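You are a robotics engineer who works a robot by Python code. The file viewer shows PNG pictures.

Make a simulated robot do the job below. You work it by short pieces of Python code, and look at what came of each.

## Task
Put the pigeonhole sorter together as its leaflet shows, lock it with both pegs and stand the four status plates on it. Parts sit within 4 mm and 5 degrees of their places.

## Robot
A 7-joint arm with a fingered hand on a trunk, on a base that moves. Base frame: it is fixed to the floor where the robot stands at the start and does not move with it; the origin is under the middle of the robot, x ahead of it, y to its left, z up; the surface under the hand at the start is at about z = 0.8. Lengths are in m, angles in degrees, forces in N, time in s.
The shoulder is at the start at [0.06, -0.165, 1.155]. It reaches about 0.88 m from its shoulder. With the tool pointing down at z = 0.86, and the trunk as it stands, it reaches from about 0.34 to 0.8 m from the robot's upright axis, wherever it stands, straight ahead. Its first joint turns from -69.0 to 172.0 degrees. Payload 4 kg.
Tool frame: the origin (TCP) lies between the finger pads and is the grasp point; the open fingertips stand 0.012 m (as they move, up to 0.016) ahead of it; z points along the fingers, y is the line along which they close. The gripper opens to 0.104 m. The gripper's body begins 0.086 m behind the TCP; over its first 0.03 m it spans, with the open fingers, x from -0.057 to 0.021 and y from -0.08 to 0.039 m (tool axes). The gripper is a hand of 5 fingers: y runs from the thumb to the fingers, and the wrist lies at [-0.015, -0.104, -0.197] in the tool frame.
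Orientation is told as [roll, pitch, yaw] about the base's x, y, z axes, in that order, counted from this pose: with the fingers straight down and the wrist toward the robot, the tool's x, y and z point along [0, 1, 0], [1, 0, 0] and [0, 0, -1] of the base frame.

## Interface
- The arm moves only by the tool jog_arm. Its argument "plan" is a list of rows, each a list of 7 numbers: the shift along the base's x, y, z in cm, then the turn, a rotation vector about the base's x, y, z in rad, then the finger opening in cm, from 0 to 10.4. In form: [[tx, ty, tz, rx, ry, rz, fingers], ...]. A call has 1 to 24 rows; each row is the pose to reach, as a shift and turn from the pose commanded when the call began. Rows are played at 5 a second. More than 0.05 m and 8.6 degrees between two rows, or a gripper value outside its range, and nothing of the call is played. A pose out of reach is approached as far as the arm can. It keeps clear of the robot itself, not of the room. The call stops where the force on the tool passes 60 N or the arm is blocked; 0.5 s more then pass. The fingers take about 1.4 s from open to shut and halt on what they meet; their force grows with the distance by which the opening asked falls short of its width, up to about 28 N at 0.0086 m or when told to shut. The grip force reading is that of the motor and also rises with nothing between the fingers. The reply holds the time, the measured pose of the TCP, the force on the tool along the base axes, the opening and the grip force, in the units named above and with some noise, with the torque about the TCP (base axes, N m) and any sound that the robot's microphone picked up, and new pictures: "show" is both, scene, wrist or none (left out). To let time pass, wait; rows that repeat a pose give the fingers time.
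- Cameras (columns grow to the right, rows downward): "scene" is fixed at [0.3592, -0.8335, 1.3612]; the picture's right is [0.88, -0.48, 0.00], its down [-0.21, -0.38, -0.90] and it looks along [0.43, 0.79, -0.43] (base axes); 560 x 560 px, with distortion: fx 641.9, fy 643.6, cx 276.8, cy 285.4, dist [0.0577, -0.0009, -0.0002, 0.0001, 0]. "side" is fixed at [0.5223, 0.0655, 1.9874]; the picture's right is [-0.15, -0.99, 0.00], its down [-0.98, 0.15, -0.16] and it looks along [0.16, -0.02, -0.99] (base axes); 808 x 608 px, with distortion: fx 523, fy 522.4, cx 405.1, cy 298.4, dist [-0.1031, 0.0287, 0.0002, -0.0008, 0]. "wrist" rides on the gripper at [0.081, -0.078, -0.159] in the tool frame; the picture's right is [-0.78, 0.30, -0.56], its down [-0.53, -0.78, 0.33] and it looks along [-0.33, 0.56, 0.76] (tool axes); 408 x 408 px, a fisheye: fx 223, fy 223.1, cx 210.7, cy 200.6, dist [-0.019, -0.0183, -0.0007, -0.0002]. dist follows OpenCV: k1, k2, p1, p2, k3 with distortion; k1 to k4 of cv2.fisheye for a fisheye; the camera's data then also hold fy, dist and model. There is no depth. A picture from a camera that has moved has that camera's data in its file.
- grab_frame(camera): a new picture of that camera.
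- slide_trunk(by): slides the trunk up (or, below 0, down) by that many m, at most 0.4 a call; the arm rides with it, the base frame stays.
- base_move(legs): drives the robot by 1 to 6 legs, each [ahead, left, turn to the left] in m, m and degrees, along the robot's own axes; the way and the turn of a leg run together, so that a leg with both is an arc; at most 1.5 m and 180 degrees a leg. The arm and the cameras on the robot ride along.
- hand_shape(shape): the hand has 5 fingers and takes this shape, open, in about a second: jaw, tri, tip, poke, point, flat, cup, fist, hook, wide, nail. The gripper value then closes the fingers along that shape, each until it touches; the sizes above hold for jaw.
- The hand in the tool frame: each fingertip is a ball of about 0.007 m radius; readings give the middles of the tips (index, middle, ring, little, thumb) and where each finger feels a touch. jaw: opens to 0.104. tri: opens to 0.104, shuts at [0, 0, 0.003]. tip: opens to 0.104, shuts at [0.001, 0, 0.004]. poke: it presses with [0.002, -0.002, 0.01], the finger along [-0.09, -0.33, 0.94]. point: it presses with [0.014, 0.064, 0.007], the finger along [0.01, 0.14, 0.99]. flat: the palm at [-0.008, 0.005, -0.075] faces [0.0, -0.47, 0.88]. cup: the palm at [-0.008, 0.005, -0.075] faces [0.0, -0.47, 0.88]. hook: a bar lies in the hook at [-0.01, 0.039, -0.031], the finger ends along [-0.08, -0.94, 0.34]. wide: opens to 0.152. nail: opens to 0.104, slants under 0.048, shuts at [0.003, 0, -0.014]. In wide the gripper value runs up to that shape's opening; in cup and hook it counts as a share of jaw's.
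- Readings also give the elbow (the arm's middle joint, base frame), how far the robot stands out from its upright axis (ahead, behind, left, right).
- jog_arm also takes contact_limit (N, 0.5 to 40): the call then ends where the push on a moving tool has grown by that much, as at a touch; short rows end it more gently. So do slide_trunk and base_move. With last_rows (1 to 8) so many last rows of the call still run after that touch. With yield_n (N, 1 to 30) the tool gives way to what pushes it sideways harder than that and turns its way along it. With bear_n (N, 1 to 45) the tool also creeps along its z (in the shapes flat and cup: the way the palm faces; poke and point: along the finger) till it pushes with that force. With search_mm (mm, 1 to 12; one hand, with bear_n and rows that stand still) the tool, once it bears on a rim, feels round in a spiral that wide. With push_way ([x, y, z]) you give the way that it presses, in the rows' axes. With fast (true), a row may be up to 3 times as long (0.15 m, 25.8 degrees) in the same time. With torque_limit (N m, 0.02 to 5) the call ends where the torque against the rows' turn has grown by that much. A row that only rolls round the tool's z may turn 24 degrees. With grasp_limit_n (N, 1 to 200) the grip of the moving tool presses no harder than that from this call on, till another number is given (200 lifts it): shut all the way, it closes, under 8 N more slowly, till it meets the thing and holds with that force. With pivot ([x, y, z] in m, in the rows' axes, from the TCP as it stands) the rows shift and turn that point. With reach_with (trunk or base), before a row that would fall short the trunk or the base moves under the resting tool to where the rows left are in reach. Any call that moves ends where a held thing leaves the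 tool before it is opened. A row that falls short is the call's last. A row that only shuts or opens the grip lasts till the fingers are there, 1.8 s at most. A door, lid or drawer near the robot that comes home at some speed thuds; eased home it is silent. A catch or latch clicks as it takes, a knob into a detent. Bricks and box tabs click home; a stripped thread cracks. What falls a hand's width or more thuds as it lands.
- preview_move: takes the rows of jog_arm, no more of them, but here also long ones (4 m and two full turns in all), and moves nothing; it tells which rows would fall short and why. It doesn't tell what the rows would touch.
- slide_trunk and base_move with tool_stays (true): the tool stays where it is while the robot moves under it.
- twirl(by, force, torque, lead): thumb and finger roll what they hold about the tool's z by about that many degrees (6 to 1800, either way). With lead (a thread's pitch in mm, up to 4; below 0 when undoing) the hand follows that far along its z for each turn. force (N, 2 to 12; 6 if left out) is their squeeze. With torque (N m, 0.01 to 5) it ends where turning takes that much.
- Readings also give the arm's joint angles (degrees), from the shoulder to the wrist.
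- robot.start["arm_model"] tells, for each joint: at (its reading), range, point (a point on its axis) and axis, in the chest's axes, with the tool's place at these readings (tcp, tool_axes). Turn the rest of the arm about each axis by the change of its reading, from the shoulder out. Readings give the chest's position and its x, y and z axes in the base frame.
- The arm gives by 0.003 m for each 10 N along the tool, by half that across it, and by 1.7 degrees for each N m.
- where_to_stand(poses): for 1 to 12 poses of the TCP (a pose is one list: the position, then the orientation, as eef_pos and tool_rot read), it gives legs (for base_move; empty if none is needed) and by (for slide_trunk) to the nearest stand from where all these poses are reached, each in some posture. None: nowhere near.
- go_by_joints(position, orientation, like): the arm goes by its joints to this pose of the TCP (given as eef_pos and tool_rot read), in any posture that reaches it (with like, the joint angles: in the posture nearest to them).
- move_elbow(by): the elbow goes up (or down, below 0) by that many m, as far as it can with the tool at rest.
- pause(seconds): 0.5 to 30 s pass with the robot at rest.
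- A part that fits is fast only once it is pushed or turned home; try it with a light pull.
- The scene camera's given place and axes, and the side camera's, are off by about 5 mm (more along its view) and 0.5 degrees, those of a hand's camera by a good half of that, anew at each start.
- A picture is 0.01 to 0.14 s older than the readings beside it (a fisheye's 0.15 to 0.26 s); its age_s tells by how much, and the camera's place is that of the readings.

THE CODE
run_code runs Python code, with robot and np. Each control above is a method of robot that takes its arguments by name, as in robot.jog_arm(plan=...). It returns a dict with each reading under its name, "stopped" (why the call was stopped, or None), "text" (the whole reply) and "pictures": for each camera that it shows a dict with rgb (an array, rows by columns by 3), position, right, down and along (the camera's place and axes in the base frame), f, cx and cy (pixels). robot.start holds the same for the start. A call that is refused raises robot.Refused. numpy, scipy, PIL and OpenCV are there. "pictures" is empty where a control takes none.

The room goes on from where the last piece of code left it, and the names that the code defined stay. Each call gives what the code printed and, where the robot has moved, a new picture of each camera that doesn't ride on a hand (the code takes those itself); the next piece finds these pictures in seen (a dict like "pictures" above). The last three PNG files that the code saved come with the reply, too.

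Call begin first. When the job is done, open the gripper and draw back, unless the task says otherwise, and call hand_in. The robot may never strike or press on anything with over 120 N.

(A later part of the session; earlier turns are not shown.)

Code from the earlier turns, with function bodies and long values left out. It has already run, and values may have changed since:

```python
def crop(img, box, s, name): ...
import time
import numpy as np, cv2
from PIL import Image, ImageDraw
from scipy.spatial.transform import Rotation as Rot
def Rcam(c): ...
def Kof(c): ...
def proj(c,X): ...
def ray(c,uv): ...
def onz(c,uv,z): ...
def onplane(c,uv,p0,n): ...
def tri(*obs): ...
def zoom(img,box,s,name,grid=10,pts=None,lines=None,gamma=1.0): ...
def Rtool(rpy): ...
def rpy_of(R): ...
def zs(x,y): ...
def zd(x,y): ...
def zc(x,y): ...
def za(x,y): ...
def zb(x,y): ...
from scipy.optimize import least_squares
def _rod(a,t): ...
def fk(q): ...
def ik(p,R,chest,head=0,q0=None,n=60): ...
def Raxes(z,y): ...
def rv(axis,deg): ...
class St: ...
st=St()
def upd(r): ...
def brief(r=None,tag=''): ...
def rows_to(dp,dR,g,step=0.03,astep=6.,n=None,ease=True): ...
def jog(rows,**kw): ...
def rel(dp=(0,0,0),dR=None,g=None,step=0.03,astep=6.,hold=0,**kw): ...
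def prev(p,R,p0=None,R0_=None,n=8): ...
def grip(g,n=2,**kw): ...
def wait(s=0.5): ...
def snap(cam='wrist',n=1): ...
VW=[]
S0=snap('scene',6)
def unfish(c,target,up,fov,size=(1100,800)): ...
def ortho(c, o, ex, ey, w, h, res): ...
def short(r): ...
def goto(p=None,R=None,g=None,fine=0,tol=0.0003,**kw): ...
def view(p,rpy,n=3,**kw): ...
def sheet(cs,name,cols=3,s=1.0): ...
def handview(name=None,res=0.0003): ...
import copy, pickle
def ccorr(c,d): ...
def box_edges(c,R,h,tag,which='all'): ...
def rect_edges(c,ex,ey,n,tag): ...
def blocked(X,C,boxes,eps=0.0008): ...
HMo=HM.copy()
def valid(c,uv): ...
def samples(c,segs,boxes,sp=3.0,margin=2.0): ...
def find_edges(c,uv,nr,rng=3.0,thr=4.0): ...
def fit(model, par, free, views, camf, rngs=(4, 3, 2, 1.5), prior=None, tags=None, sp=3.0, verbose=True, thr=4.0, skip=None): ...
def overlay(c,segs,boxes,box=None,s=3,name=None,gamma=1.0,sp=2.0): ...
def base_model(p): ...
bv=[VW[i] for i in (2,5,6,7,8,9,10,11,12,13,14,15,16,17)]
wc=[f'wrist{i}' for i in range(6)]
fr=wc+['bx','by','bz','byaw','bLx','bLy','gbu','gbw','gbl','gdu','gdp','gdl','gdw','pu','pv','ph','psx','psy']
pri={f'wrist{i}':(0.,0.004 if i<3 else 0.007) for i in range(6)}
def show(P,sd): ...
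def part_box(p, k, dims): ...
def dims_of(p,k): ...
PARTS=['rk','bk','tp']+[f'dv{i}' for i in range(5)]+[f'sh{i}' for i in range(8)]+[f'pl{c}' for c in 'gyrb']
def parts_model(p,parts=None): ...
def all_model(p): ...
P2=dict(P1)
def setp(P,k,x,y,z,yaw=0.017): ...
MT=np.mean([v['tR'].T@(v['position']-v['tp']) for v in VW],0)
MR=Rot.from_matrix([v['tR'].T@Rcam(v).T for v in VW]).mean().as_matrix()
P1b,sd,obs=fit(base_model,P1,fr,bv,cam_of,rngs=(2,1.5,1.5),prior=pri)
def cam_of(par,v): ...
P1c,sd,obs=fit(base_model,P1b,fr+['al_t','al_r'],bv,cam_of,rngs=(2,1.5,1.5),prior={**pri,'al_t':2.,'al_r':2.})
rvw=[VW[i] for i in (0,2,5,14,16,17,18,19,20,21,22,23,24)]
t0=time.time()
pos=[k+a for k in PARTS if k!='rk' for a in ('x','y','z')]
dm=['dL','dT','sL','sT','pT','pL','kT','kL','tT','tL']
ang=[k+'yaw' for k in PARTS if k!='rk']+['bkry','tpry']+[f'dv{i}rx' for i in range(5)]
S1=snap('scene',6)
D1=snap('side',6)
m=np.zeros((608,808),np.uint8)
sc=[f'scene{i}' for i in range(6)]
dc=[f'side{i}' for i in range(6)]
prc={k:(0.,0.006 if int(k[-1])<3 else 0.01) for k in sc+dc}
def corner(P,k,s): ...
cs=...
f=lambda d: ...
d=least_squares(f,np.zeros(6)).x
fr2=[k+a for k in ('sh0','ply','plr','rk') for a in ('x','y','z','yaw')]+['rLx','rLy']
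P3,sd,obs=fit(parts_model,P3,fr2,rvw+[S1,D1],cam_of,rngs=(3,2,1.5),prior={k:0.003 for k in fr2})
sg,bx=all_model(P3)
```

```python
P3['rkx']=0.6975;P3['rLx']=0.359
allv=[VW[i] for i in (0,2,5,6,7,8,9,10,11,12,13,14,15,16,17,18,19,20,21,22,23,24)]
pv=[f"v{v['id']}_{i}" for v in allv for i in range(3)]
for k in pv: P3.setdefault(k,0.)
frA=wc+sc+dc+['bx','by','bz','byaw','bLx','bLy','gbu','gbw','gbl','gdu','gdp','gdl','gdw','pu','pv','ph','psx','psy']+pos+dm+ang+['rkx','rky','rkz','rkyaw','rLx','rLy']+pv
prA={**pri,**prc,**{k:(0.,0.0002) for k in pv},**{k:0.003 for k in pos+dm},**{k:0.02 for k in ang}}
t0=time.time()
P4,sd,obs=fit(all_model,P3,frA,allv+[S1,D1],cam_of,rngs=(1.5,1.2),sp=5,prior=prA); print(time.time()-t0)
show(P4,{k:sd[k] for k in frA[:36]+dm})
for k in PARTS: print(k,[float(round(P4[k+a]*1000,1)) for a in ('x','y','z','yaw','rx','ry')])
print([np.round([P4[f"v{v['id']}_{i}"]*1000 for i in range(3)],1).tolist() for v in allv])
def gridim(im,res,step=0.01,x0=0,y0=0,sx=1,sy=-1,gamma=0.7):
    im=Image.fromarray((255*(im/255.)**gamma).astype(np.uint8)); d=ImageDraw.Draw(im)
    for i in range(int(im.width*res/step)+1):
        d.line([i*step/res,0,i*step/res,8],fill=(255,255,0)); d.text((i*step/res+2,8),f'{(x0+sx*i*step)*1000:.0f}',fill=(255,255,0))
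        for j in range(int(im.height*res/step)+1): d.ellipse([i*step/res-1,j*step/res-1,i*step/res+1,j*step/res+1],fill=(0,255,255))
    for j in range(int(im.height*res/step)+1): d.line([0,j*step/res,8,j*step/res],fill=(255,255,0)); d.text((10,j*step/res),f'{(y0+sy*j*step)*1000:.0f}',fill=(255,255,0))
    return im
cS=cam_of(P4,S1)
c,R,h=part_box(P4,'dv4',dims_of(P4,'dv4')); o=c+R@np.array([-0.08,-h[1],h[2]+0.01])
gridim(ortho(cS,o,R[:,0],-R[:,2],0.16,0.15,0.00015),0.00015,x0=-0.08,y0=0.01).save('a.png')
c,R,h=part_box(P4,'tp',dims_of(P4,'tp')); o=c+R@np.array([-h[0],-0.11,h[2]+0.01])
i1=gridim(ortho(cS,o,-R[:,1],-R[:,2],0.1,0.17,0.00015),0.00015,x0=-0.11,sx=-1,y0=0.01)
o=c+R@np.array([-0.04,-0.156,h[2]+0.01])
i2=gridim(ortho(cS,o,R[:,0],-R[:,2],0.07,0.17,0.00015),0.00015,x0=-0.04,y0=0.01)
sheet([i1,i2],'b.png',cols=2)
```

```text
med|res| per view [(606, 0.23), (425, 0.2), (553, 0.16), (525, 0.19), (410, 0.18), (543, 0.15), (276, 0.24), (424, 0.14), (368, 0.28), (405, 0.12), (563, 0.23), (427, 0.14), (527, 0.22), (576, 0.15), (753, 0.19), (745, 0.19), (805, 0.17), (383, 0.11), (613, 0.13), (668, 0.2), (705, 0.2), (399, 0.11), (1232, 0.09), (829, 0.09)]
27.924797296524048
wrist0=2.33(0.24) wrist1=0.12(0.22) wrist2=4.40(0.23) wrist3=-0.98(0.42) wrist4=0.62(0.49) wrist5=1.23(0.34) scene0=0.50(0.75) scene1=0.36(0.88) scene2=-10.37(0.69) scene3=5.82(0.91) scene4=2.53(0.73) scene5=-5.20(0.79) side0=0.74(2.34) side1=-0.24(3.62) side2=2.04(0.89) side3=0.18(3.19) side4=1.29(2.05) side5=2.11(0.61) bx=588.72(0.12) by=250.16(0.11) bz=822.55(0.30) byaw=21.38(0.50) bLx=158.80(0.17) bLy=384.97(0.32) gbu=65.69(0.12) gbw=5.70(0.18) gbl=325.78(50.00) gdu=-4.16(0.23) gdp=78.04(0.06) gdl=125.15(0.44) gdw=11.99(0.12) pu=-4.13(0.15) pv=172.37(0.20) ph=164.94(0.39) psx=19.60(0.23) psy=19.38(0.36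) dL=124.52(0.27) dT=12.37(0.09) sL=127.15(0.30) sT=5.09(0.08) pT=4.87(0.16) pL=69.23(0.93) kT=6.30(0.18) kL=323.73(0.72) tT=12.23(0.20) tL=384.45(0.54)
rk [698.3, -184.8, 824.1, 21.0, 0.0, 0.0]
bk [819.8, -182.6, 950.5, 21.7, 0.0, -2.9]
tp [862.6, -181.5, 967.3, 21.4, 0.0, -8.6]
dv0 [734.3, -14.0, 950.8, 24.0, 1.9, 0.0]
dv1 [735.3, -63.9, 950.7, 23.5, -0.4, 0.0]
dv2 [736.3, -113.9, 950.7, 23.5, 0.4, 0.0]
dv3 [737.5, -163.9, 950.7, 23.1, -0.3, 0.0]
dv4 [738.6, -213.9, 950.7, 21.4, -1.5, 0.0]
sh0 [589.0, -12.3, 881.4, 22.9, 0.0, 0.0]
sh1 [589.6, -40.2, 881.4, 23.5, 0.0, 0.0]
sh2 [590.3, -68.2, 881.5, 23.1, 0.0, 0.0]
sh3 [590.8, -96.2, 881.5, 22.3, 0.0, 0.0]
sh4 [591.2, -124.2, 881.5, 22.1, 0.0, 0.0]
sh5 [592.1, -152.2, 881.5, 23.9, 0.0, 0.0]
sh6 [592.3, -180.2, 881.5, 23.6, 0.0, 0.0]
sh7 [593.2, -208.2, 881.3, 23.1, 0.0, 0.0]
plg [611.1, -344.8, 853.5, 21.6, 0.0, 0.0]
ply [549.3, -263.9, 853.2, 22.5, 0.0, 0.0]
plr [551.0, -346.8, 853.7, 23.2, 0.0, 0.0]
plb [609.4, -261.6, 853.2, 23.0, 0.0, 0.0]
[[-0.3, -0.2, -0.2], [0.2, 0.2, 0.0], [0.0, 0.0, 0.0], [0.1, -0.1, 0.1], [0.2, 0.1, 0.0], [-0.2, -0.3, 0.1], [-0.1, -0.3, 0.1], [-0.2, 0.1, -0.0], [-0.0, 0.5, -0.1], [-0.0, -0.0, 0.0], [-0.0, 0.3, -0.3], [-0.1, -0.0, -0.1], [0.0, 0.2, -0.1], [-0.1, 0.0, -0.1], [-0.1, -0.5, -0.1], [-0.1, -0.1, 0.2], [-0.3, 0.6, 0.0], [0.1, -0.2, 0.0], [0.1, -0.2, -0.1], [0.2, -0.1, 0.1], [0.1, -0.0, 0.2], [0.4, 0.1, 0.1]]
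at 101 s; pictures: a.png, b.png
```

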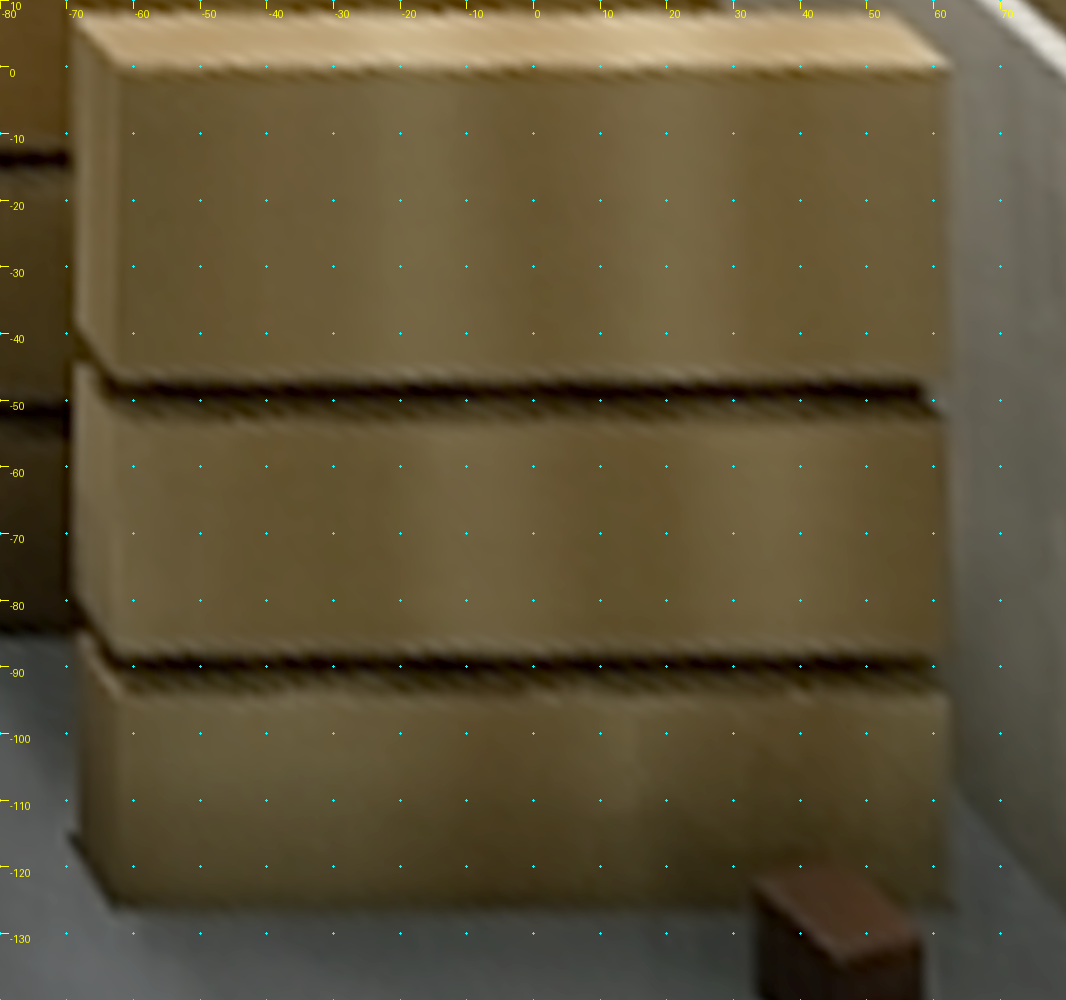

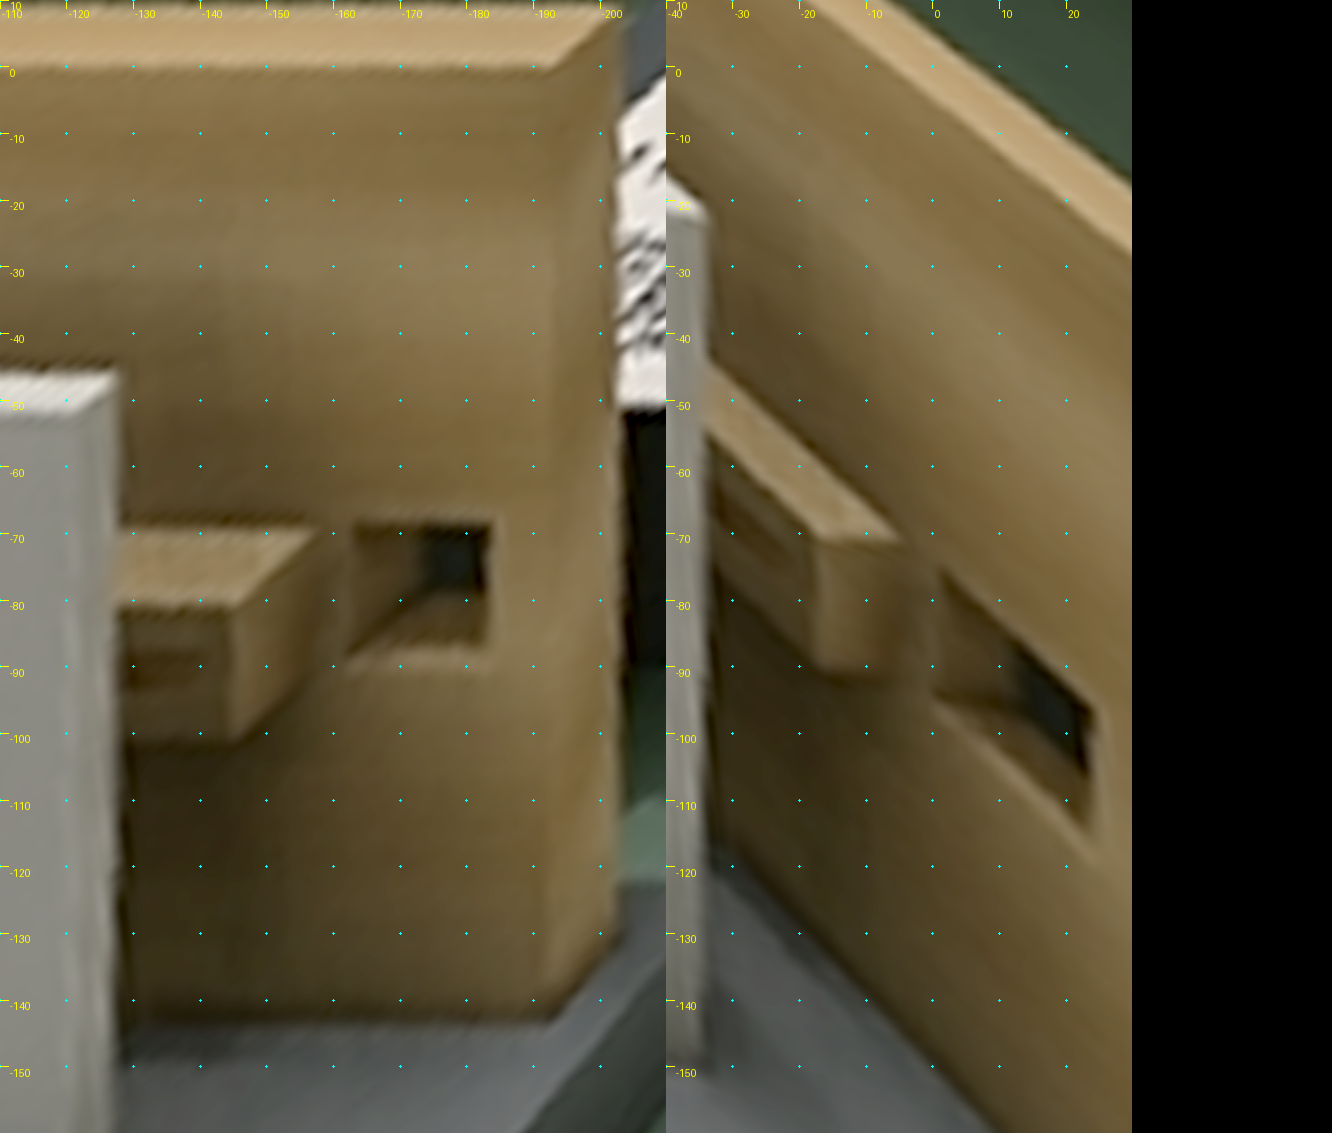

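```python
CAL={k:P4[k] for k in wc+sc+dc+['al_t','al_r']}
PM={k:v for k,v in P4.items() if not (k.startswith('v') and '_' in k)}
pickle.dump((PM,MT,MR),open('pm.pkl','wb'))
def handview(res=0.00018):
    c=cam_of(PM,snap('scene',3))
    o=st.p+st.R@np.array([0,-0.05,-0.06])
    return gridim(ortho(c,o,st.R[:,1],st.R[:,2],0.11,0.08,res),res,x0=-0.05,y0=-0.06,sy=1,gamma=0.55)
goto(st.p+np.array([0.02,0.02,0.06]))
tp=st.p.copy(); d=tp-cam_of(PM,S1)['position']; d/=np.linalg.norm(d)
yv=np.cross(d,[0,0,1]); yv/=np.linalg.norm(yv); zv=np.cross(d,yv); goto(tp,np.array([d,yv,zv]).T,fine=1)
ims=[]
for sh in ('jaw','tip','nail'):
    upd(robot.hand_shape(shape=sh)); st.g=10.4
    for g in (1.4,0.6):
        grip(g); wait(0.5); print(sh,st.r['fingertips'],st.r['grip_width']); ims.append(handview())
sheet(ims,'b.png',cols=2)
```

```text
jaw [[0.0058, 0.0141, 0.0041], [-0.0107, 0.0136, 0.0043], [-0.0262, 0.0148, -0.0002], [-0.0428, 0.017, -0.0133], [-0.0009, -0.0147, 0.003]] 0.0126
jaw [[0.0058, 0.0102, 0.0044], [-0.0106, 0.0093, 0.004], [-0.0276, 0.0125, -0.0001], [-0.0428, 0.0132, -0.0138], [0.0001, -0.0109, 0.0026]] 0.0061
tip [[0.0012, 0.0136, 0.0044], [-0.0091, -0.0041, -0.0469], [-0.0248, -0.0072, -0.0548], [-0.036, -0.0074, -0.0628], [-0.0005, -0.0145, 0.0027]] 0.0136
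tip [[0.0007, 0.0096, 0.0038], [-0.0091, -0.0041, -0.0469], [-0.0248, -0.0072, -0.0548], [-0.036, -0.0074, -0.0628], [0.0001, -0.0105, 0.0032]] 0.0051
nail [[0.0024, 0.0139, -0.0137], [-0.0091, -0.0041, -0.0469], [-0.0248, -0.0072, -0.0548], [-0.0366, -0.0081, -0.0623], [0.0022, -0.0147, -0.0147]] 0.0141
nail [[0.0026, 0.0108, -0.0143], [-0.0091, -0.0041, -0.0469], [-0.0248, -0.0072, -0.0548], [-0.0366, -0.0081, -0.0623], [0.0027, -0.0115, -0.0156]] 0.0062
at 120 s; pictures: scene, side, b.png
```

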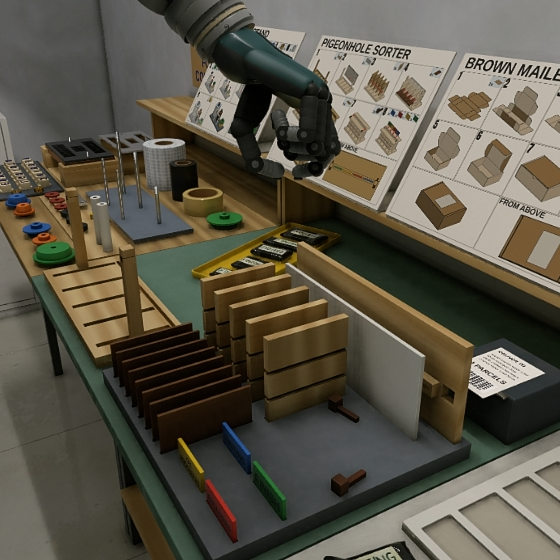

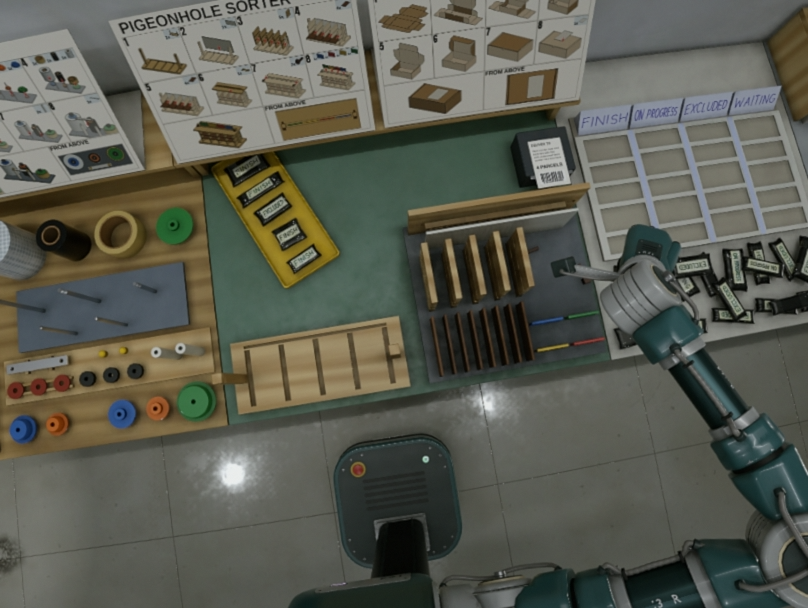

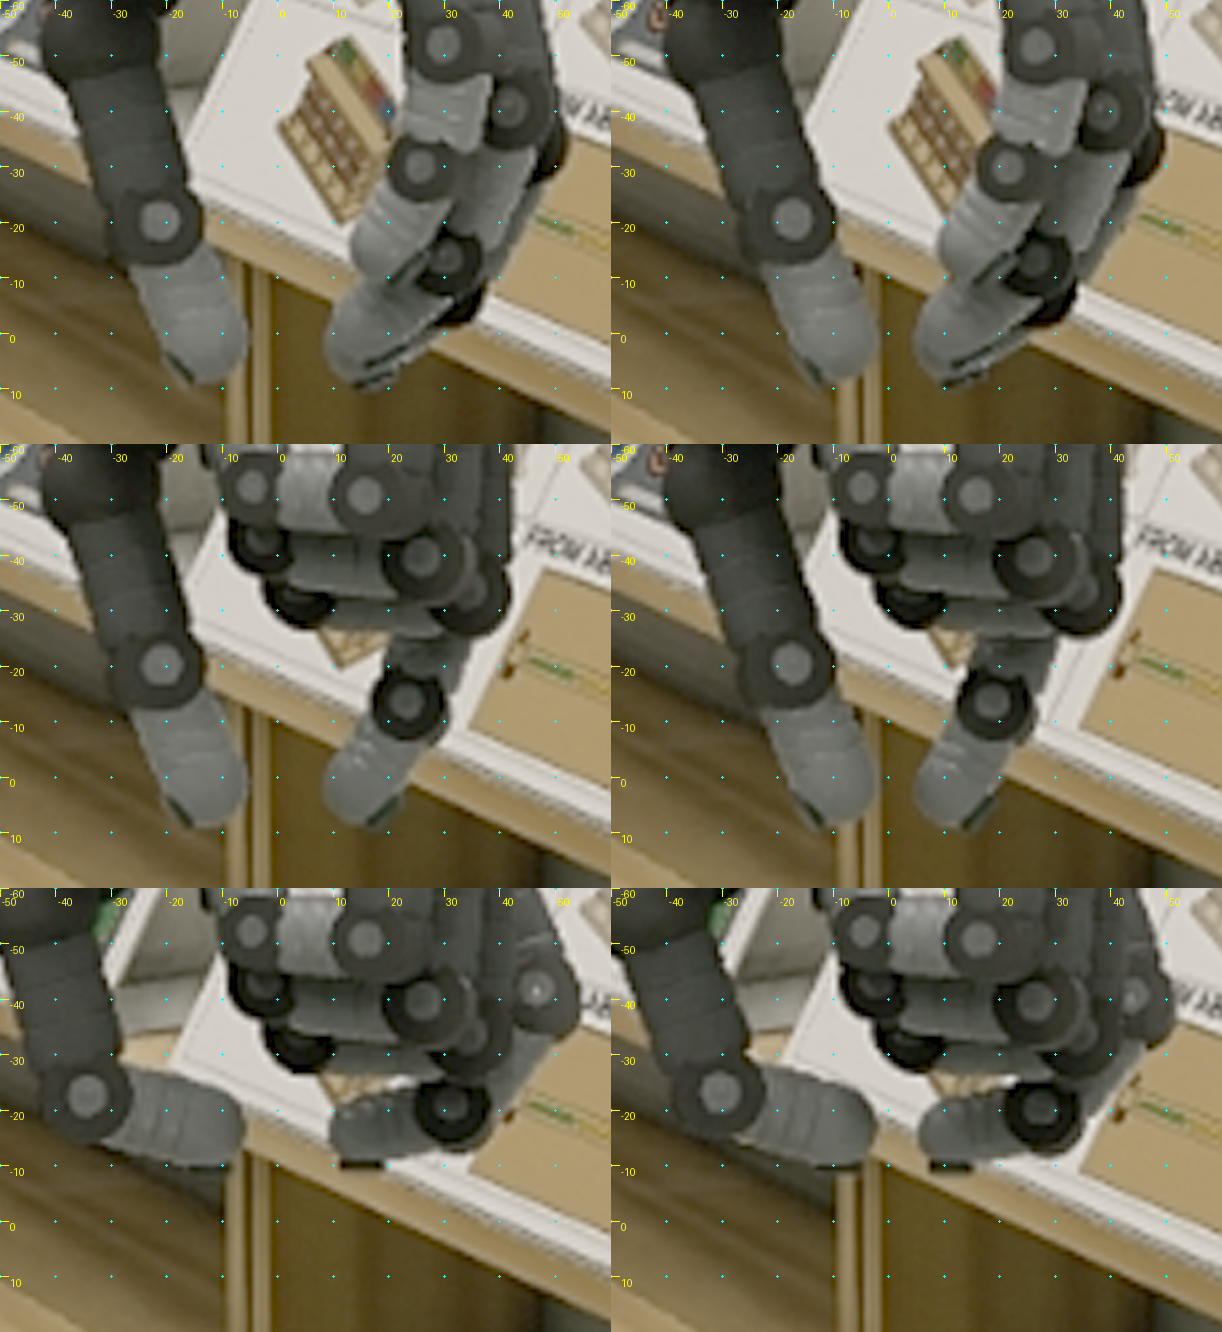

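```python
upd(robot.hand_shape(shape='tri')); st.g=10.4
YAW=np.degrees(0.022)
goto((0.78,-0.183,1.10),Rtool((0,0,YAW)),g=1.2); print(st.r['joint angles'],st.r['elbow'])
Rg=Rtool((0,-8,YAW))
goto((0.8195,-0.1835,1.0),Rg,fine=2); brief(); print(st.r['joint angles'],st.r['elbow'])
goto((0.8195,-0.1835,0.975),Rg,fine=2,step=0.01); wait(0.6); brief()
def tips(): return st.p+np.array(st.r['fingertips'])@st.R.T
print(tips())
def look(n=3): 
    return snap('wrist',n),snap('scene',n),snap('side',n)
def near(c,X,half):
    u=proj(c,X)[0]; H,W=c['rgb'].shape[:2]
    return (int(max(0,u[0]-half)),int(max(0,u[1]-half)),int(min(W,u[0]+half)),int(min(H,u[1]+half)))
def closeup(name='a.png',X=None,model=None,half=(70,60),P=None,gamma=0.7):
    P=P or PM; X=st.p if X is None else X
    w,s=snap('wrist',2),snap('scene',2); ims=[]
    for c,hf in zip((w,s),half):
        c=cam_of(P,c); b=near(c,X,hf)
        if model is None: im=zoom(c,b,350/hf,None,grid=0,gamma=gamma)
        else: im=overlay(c,*model,box=b,s=350/hf,gamma=gamma)
        ims.append(im)
    sheet(ims,name,cols=2); return w,s
closeup(model=all_model(PM));
```

```text
[-54.5, 126.8, 35.8, 87.4, 93.0, -34.1, 31.4] [0.3819, -0.2807, 1.4126]
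 p [0.8185, -0.1835, 0.9996] rot [-0.2, -8.2, 1.4] F [-0.9, -0.4, 0.3] M [0.01, 0.01, 0.0] w 0.0131 gf 0.0 | joints allow a turn about the tool's z of: [40.0, -20.0]
[-66.0, 137.0, 24.0, 80.7, 55.7, -10.3, 76.1] [0.4404, -0.2415, 1.3882]
 p [0.8177, -0.1836, 0.9785] rot [0.3, -8.2, 1.2] F [-0.4, -0.5, 0.0] M [0.03, -0.01, 0.0] w 0.0131 gf 0.1 | mean force: [-0.27, -0.16, -0.2]
[[ 0.8309 -0.1744  0.9758]
 [ 0.8317 -0.1929  0.9763]
 [ 0.8032 -0.2096  1.0318]
 [ 0.8021 -0.2201  1.0377]
 [ 0.8046 -0.1834  0.9737]]
at 130 s; pictures: scene, side, a.png
```

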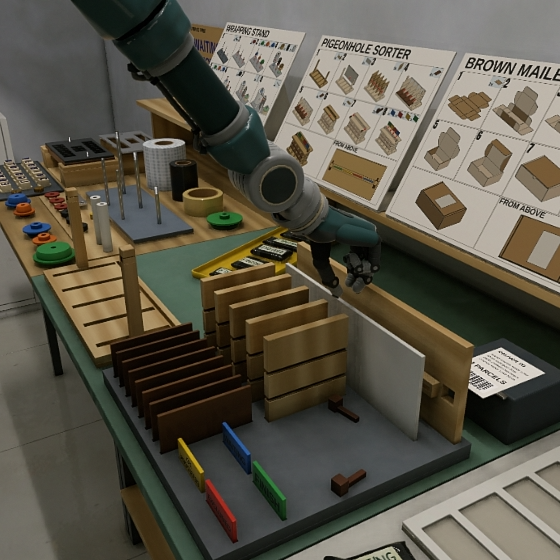

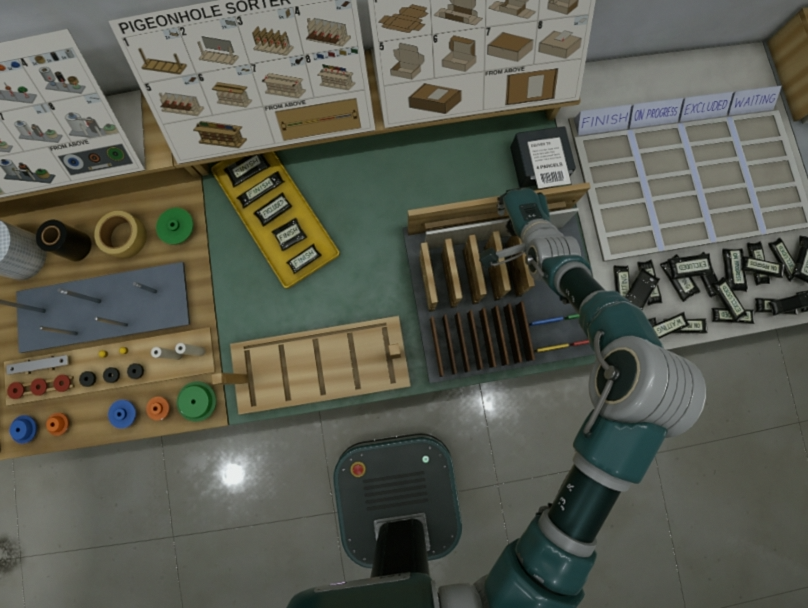

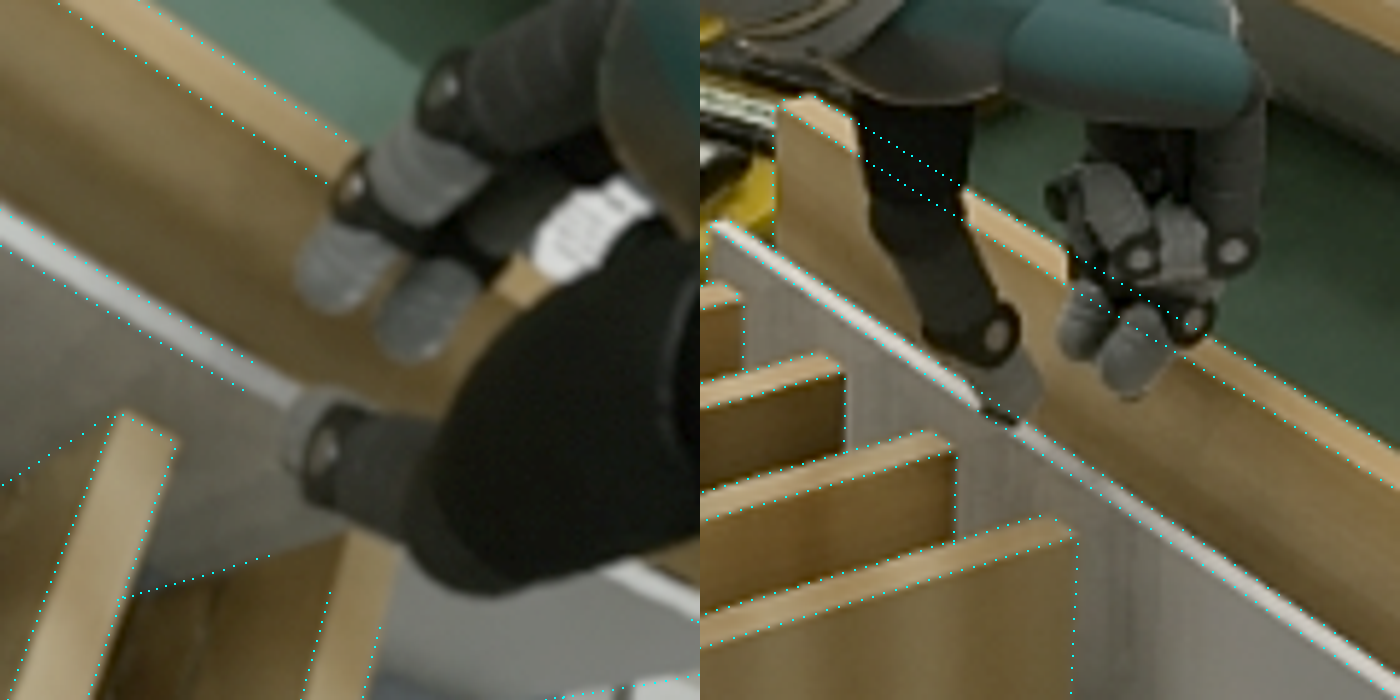

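```python
rel((-0.03,0,0.10))
r=upd(robot.go_by_joints(position=[0.79,-0.183,1.10],orientation=[0,0,YAW],like=[60,50,-45,80,55,-68,15])); brief(); print(st.r['joint angles'],st.r['elbow'])
goto((0.8195,-0.1835,1.0),Rg,fine=2); brief(); print(st.r['joint angles'],st.r['elbow'])
goto((0.8195,-0.1835,0.975),Rg,fine=2,step=0.01); wait(0.6); brief(); print(tips())
closeup(model=all_model(PM));
```

```text
p [0.79, -0.1833, 1.1008] rot [0.2, 0.3, 1.1] F [-0.2, 0.9, -0.5] M [-0.03, -0.02, 0.0] w 0.0131 gf 0.1 | 
[58.0, 53.5, -41.1, 84.9, 57.0, -74.0, 18.2] [0.3892, -0.2815, 1.2004]
 p [0.8211, -0.1826, 1.0006] rot [0.3, -8.1, 1.2] F [-1.0, 0.1, 0.1] M [-0.01, 0.02, 0.02] w 0.0131 gf 0.1 | joints allow a turn about the tool's z of: [130.0, -80.0]
[46.5, 51.1, -42.3, 79.9, 49.2, -52.0, 19.2] [0.3758, -0.2735, 1.1602]
 p [0.8188, -0.184, 0.9752] rot [0.3, -8.0, 1.2] F [0.5, 0.8, 0.0] M [0.01, 0.0, 0.05] w 0.0131 gf 0.0 | mean force: [-0.17, -0.18, -0.48]
[[ 0.832  -0.1748  0.9725]
 [ 0.8327 -0.1933  0.9729]
 [ 0.8045 -0.21    1.0285]
 [ 0.8034 -0.2205  1.0344]
 [ 0.8057 -0.1838  0.9704]]
at 141 s; pictures: scene, side, a.png
```

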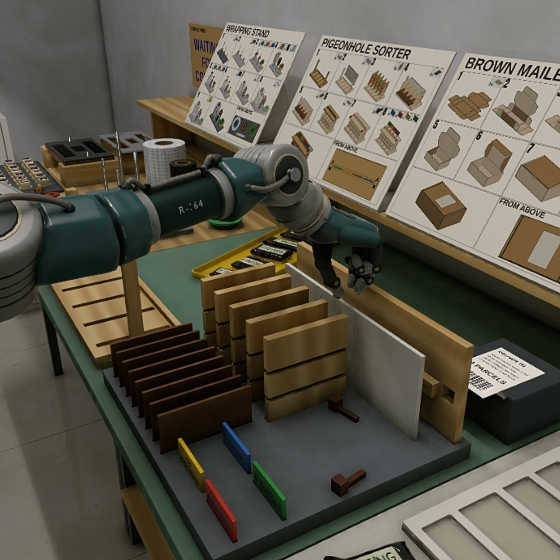

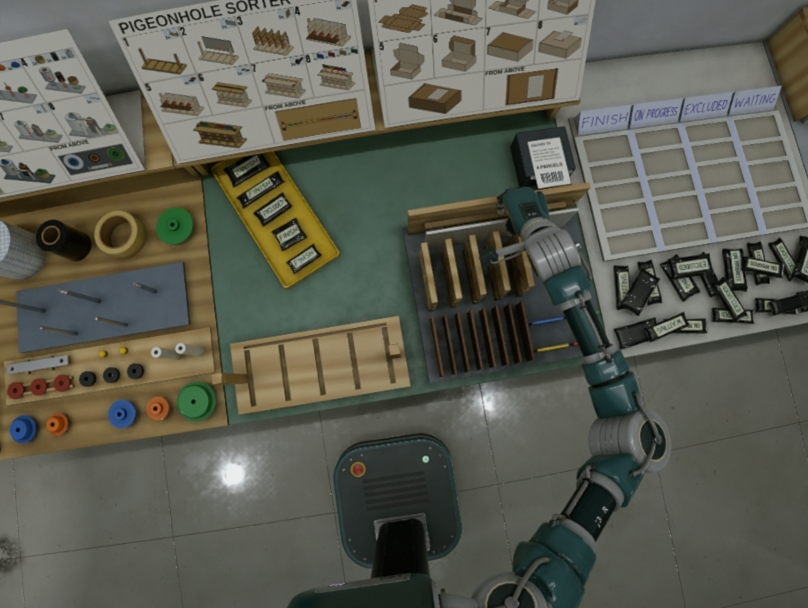

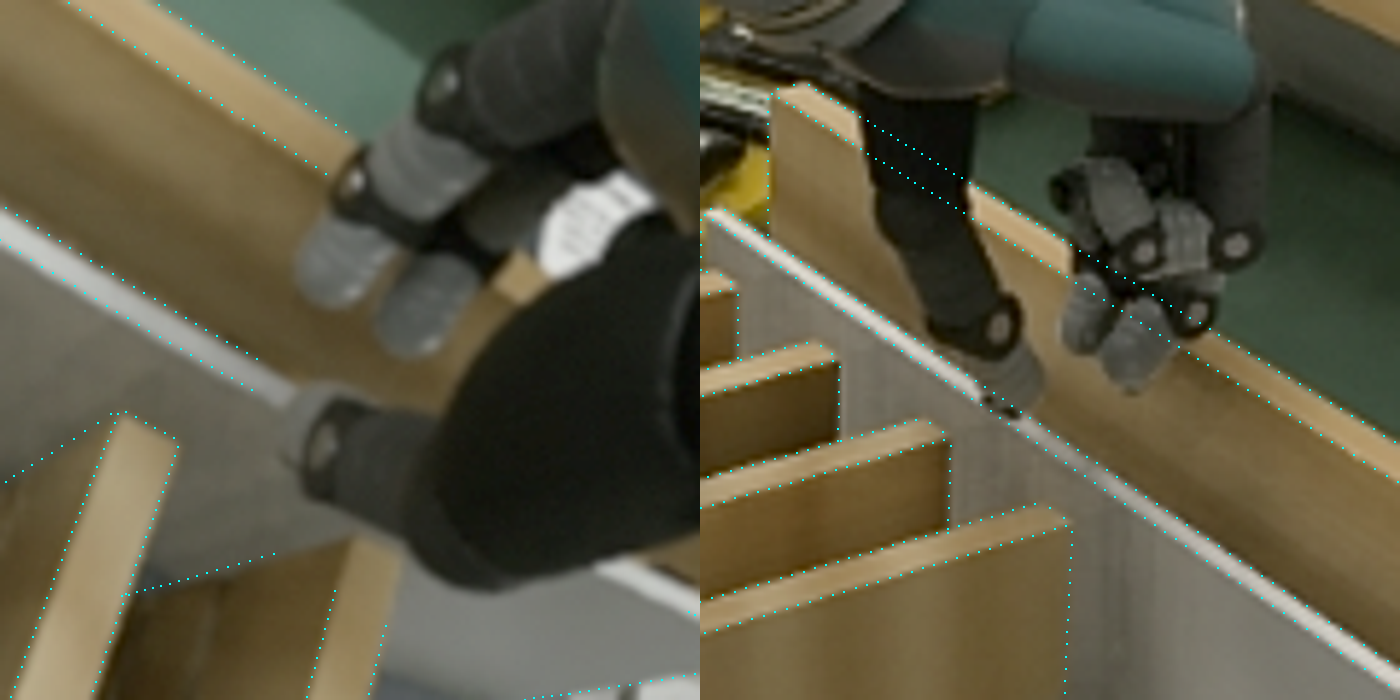

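```python
def true_shift(v,model=all_model,P=None,tags=None,rngs=(2,1.2)):
    # where the tool really is, from the wrist picture: world shift and turn to add to the readings
    P=P or PM
    def camf(q,v):
        v2=dict(v); v2['tp']=v['tp']+np.array([q['ex'],q['ey'],q['ez']]); v2['tR']=Rot.from_rotvec([q['wx'],q['wy'],q['wz']]).as_matrix()@v['tR']
        return cam_of({**q,'al_t':0,'al_r':0},v2)
    sg=model(P); ks=['ex','ey','ez','wx','wy','wz']
    Q,sd,o=fit(lambda q:sg,{**P,**{k:0. for k in ks}},ks,[v],camf,rngs=rngs,verbose=False,tags=tags,prior={k:(0,0.002) for k in ks})
    return np.array([Q[k] for k in ks])
rel((0,0,0.02))
for d in [(0,0,0),(0,0,0),(0.0005,0,0),(0.0005,0,0),(0.0005,0,0),(0.0005,0,0),(-0.0005,0,0),(-0.0005,0,0),(-0.0005,0,0),(-0.0005,0,0),(0,0.001,0),(0,0.001,0),(0,-0.001,0),(0,-0.001,0),(0,0,-0.001),(0,0,-0.001),(0,0,0.001),(0,0,0.001)]:
    t0=time.time(); r=rel(d,hold=1); p1=st.p.copy(); wait(0.5); v=snap(); e=true_shift(v)
    print(np.array(d)*1000,p1*1000,st.p*1000,st.r['tool_rot'],'true',np.round((st.p+e[:3])*1000,1),np.round(np.degrees(e[3:]),2),st.r['t'],round(time.time()-t0,1))
```

```text
[0 0 0] [ 820.4 -183.6  995.8] [ 820.4 -183.7  995.6] [0.4, -8.0, 1.2] true [ 820.6 -183.2  996.1] [-0.01 -0.03 -0.04] 142.3 1.9
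[0 0 0] [ 820.4 -183.7  995.6] [ 820.4 -183.7  995.6] [0.4, -8.0, 1.2] true [ 820.6 -183.2  996.1] [-0.01 -0.03 -0.04] 143.3 1.9
[0.5 0.  0. ] [ 821.3 -182.9  995. ] [ 821.3 -182.8  995. ] [0.4, -8.0, 1.2] true [ 821.5 -183.   996.1] [-0.01 -0.03 -0.04] 144.3 1.8
[0.5 0.  0. ] [ 821.3 -182.8  994.9] [ 821.3 -182.8  994.9] [0.4, -8.0, 1.2] true [ 821.4 -183.   996.1] [-0.01 -0.03 -0.04] 145.3 1.8
[0.5 0.  0. ] [ 820.9 -183.3  996.7] [ 820.9 -183.1  996.7] [0.4, -8.0, 1.2] true [ 821.4 -182.4  996.1] [-0.   -0.03 -0.03] 146.3 1.8
[0.5 0.  0. ] [ 822.3 -182.9  996.3] [ 822.3 -182.9  996.3] [0.4, -8.0, 1.2] true [ 822.2 -182.1  996.2] [-0.   -0.03 -0.04] 147.3 1.9
[-0.5  0.   0. ] [ 821.8 -183.2  996.4] [ 821.8 -183.2  996.3] [0.4, -8.0, 1.2] true [ 821.7 -182.5  996.2] [ 0.   -0.03 -0.04] 148.3 2.0
[-0.5  0.   0. ] [ 821.  -183.8  995.9] [ 821.  -183.8  995.9] [0.4, -8.0, 1.2] true [ 821.2 -182.7  996.2] [ 0.   -0.04 -0.05] 149.3 1.9
[-0.5  0.   0. ] [ 821.  -183.9  995.9] [ 821.  -183.8  995.9] [0.4, -8.0, 1.2] true [ 821.2 -182.7  996.2] [-0.   -0.04 -0.04] 150.3 2.1
[-0.5  0.   0. ] [ 820.5 -184.   996. ] [ 820.5 -184.1  995.9] [0.4, -8.0, 1.2] true [ 820.7 -182.9  996.3] [-0.01 -0.03 -0.04] 151.3 2.1
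[0. 1. 0.] [ 820.2 -182.6  997.4] [ 820.6 -182.5  997.4] [0.3, -8.0, 1.2] true [ 820.2 -181.7  996.3] [ 0.05 -0.02 -0.04] 152.3 1.9
[0. 1. 0.] [ 819.8 -182.2  996.8] [ 819.8 -182.2  996.7] [0.4, -8.0, 1.2] true [ 820.2 -180.9  996.5] [ 0.   -0.03 -0.04] 153.3 1.9
[ 0. -1.  0.] [ 820.1 -181.9  996.2] [ 820.2 -181.8  996.4] [0.4, -8.0, 1.2] true [ 820.6 -181.7  996.5] [ 0.   -0.03 -0.04] 154.3 2.1
[ 0. -1.  0.] [ 820.6 -182.5  996.7] [ 820.7 -182.4  996.8] [0.4, -8.0, 1.2] true [ 821.  -182.3  996.6] [-0.   -0.03 -0.04] 155.3 1.8
[ 0.  0. -1.] [ 819.7 -183.   994.8] [ 819.6 -183.1  994.9] [0.4, -8.0, 1.2] true [ 820.4 -182.5  995.6] [ 0.   -0.03 -0.04] 156.3 1.9
[ 0.  0. -1.] [ 819.6 -183.1  994.9] [ 819.6 -183.1  994.9] [0.4, -8.0, 1.2] true [ 820.5 -182.5  995.7] [-0.   -0.03 -0.04] 157.3 2.1
[0. 0. 1.] [ 819.6 -183.1  994.9] [ 819.6 -183.1  994.9] [0.4, -8.0, 1.2] true [ 820.5 -182.5  995.7] [ 0.   -0.03 -0.04] 158.3 1.9
[0. 0. 1.] [ 819.6 -184.6  997.5] [ 819.6 -184.5  997.5] [0.4, -8.0, 1.2] true [ 820.7 -182.5  996.8] [-0.01 -0.04 -0.05] 159.6 2.1
at 160 s; pictures: scene, side
```

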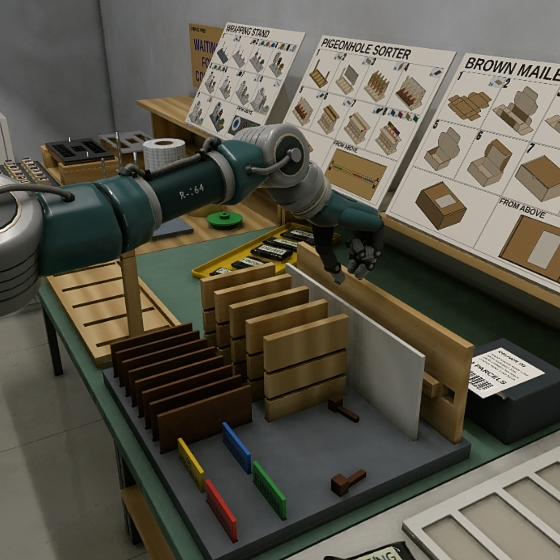

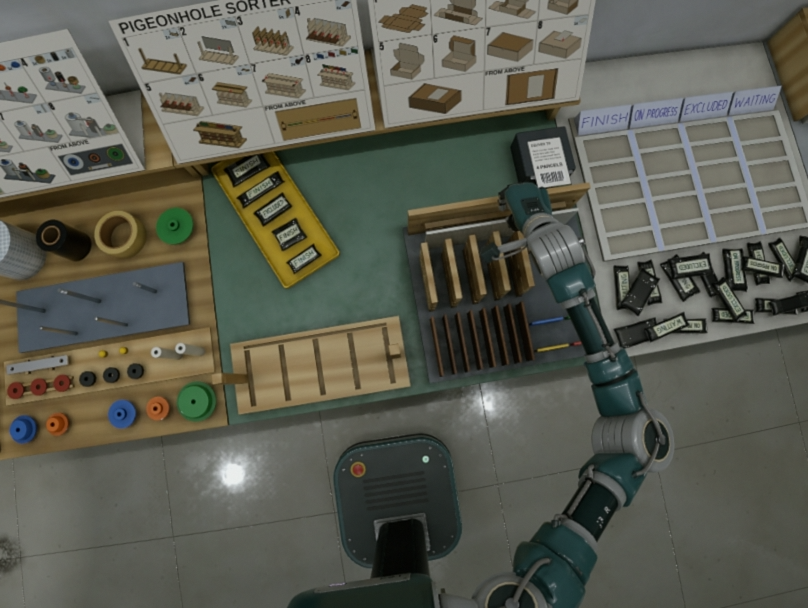

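```python
def locate(model=None,tags=None,rngs=(2.5,1.5,1.2),mask=None,n=1,w=0.5):
    if w: wait(w)
    v=snap(n=n)
    if mask is not None: v['mask']=mask
    e=true_shift(v,model or all_model,tags=tags,rngs=rngs)
    v['tp']=v['tp']+e[:3]; v['tR']=Rot.from_rotvec(e[3:]).as_matrix()@v['tR']; v['position']=v['tp']+v['tR']@MT; v['right'],v['down'],v['along']=(v['tR']@MR).T
    st.tp=v['tp']; st.tR=v['tR']; st.v=v
    return v
def mf(s=0.5):
    r=wait(s); return np.array(r['mean force'])
v=locate(); print(st.tp,rpy_of(st.tR)); F0=mf(1.0); print(F0)
tgt=np.array((0.8193,-0.183,0.9485))
rel(np.r_[(tgt-st.tp)[:2],0.965-st.tp[2]],Rg@st.tR.T,g=1.2,step=0.008); v=locate(); print(st.tp,rpy_of(st.tR)); brief()
rel(tgt-st.tp,step=0.0015,contact_limit=3); brief(); v=locate(); print(st.tp,rpy_of(st.tR),mf())
closeup(model=all_model(PM));
```

```text
[ 0.8207 -0.1825  0.9968] [ 0.3913 -8.0381  1.1586]
[ 0.29 -0.1  -0.18]
[ 0.8184 -0.1838  0.9649] [-0.1852 -8.2223  1.2648]
 p [0.8188, -0.1846, 0.9647] rot [-0.1, -8.2, 1.3] F [0.0, 0.6, 0.0] M [-0.03, -0.01, 0.02] w 0.0131 gf 0.1 | mean force: [-0.05, -0.3, 0.07]
 p [0.8199, -0.1825, 0.9496] rot [-0.1, -8.3, 1.3] F [-0.4, -0.5, -0.3] M [-0.01, -0.01, 0.0] w 0.0131 gf 0.1 | joints allow a turn about the tool's z of: [120.0, -70.0]
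[ 0.8194 -0.1826  0.9482] [-0.1942 -8.1459  1.2778] [-0.4  -0.45  0.06]
at 167 s; pictures: scene, side, a.png
```

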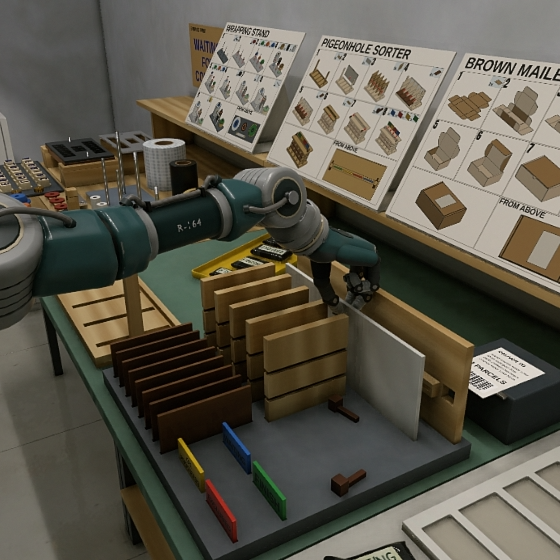

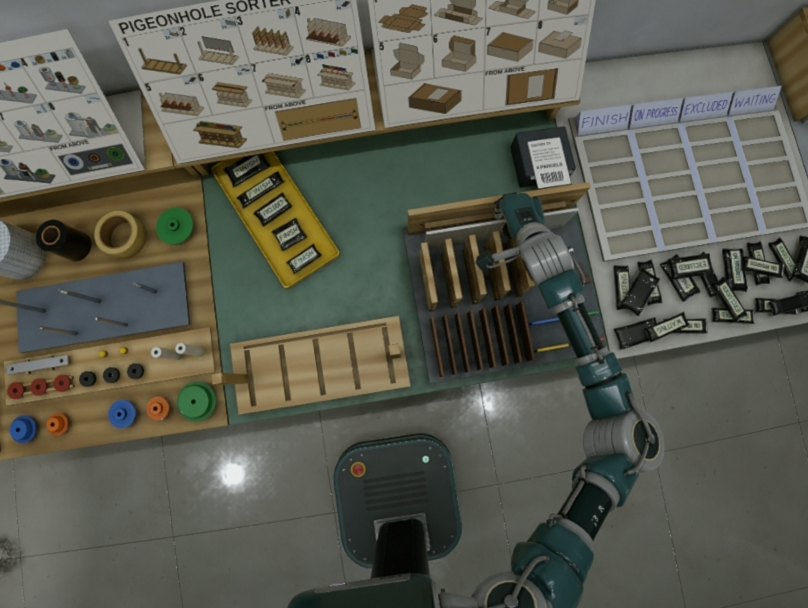

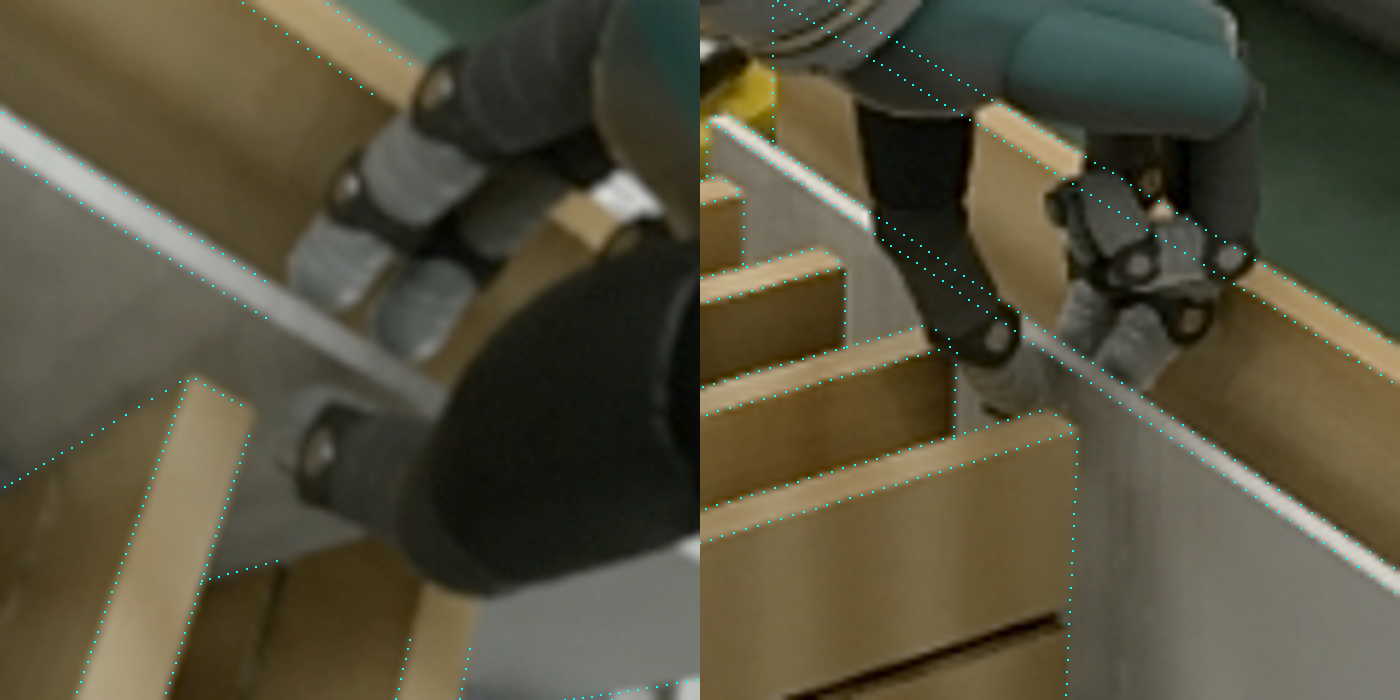

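```python
print(st.r['fingertips'])
r=grip(0.0,n=2,grasp_limit_n=20); print(r['text']); print(mf())
rel((0,0,0.004),step=0.001); print(mf()); brief(); print(st.r['fingertips'])
rel((0,0,0.005),rv((0,1,0),4),step=0.001); print(mf()); brief(); print(st.r['fingertips'])
closeup(model=all_model(PM));
```

```text
[[0.0089, 0.0129, 0.0046], [-0.0096, 0.0133, 0.0041], [-0.0254, -0.0073, -0.055], [-0.0358, -0.0078, -0.0611], [0.0005, -0.0136, 0.0029]]
t: 168.0
eef_pos: [0.8199, -0.1824, 0.9492]
tool_rot: [-0.1, -8.2, 1.3]
wrist_force: [-1.1, -0.2, 0.7]
mean force: [0.01, -0.01, 0.28]
moment: [0.0, -0.01, 0.01]
grip_width: 0.003
grip_force: 20.5
shape: tri
fingertips: [[0.0074, 0.0081, 0.0032], [-0.0105, 0.0077, 0.003], [-0.0247, -0.0071, -0.0624], [-0.0359, -0.0076, -0.0669], [0.0004, -0.0071, 0.0023]]
touch: [[0.0078, 0.0022, 0.0026], [-0.0102, 0.0028, 0.0038], -, -, [0.0003, -0.003, 0.0026]]
joint angles: [42.4, 48.7, -42.6, 76.1, 46.3, -46.4, 18.7]
elbow: [0.3715, -0.2601, 1.142]
joints allow a turn about the tool's z of: [120.0, -70.0]
trunk travel left (down, up): [-0.798, 0.112]
robot x, y, heading: [0.1411, 0.1456, -0.0]
stands out: [0.721, 0.24, 0.24, 0.492]
chest position: [0.1449, 0.1466, 1.3042]
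chest axes: [[1.0, -0.0001, -0.0027], [0.0001, 1.0, 0.0034], [0.0027, -0.0034, 1.0]]
[-0.42  0.52 -0.44]
[ 0.13 -0.1  -2.21]
 p [0.8184, -0.1836, 0.9511] rot [-0.1, -8.2, 1.3] F [-0.2, 0.0, -1.7] M [0.02, 0.04, 0.02] w 0.0023 gf 20.3 | mean force: [0.13, -0.1, -2.21] ; touch: [[0.0081, 0.0029, 0.0028], [-0.0104, 0.0032, 0.0033], -, -, [-0.0011, -0.003, 0.0032]]
[[0.0074, 0.0081, 0.0032], [-0.0106, 0.0082, 0.0028], [-0.0248, -0.0041, -0.0665], [-0.0374, -0.0057, -0.0699], [-0.0018, -0.0083, 0.0019]]
[ 0.16 -0.03 -1.89]
 p [0.8195, -0.1823, 0.9571] rot [0.2, -3.9, 1.5] F [0.4, -0.9, -1.5] M [-0.01, 0.03, 0.01] w 0.0038 gf 20.2 | mean force: [0.16, -0.03, -1.89] ; touch: [[0.0075, 0.0033, 0.002], [-0.0122, 0.0031, 0.0019], -, -, [-0.0018, -0.0035, 0.0028]]
[[0.0067, 0.0076, 0.0035], [-0.0118, 0.0074, 0.0031], [-0.0248, -0.0041, -0.0665], [-0.0374, -0.0057, -0.0699], [-0.0018, -0.0082, 0.0022]]
at 172 s; pictures: scene, side, a.png
```

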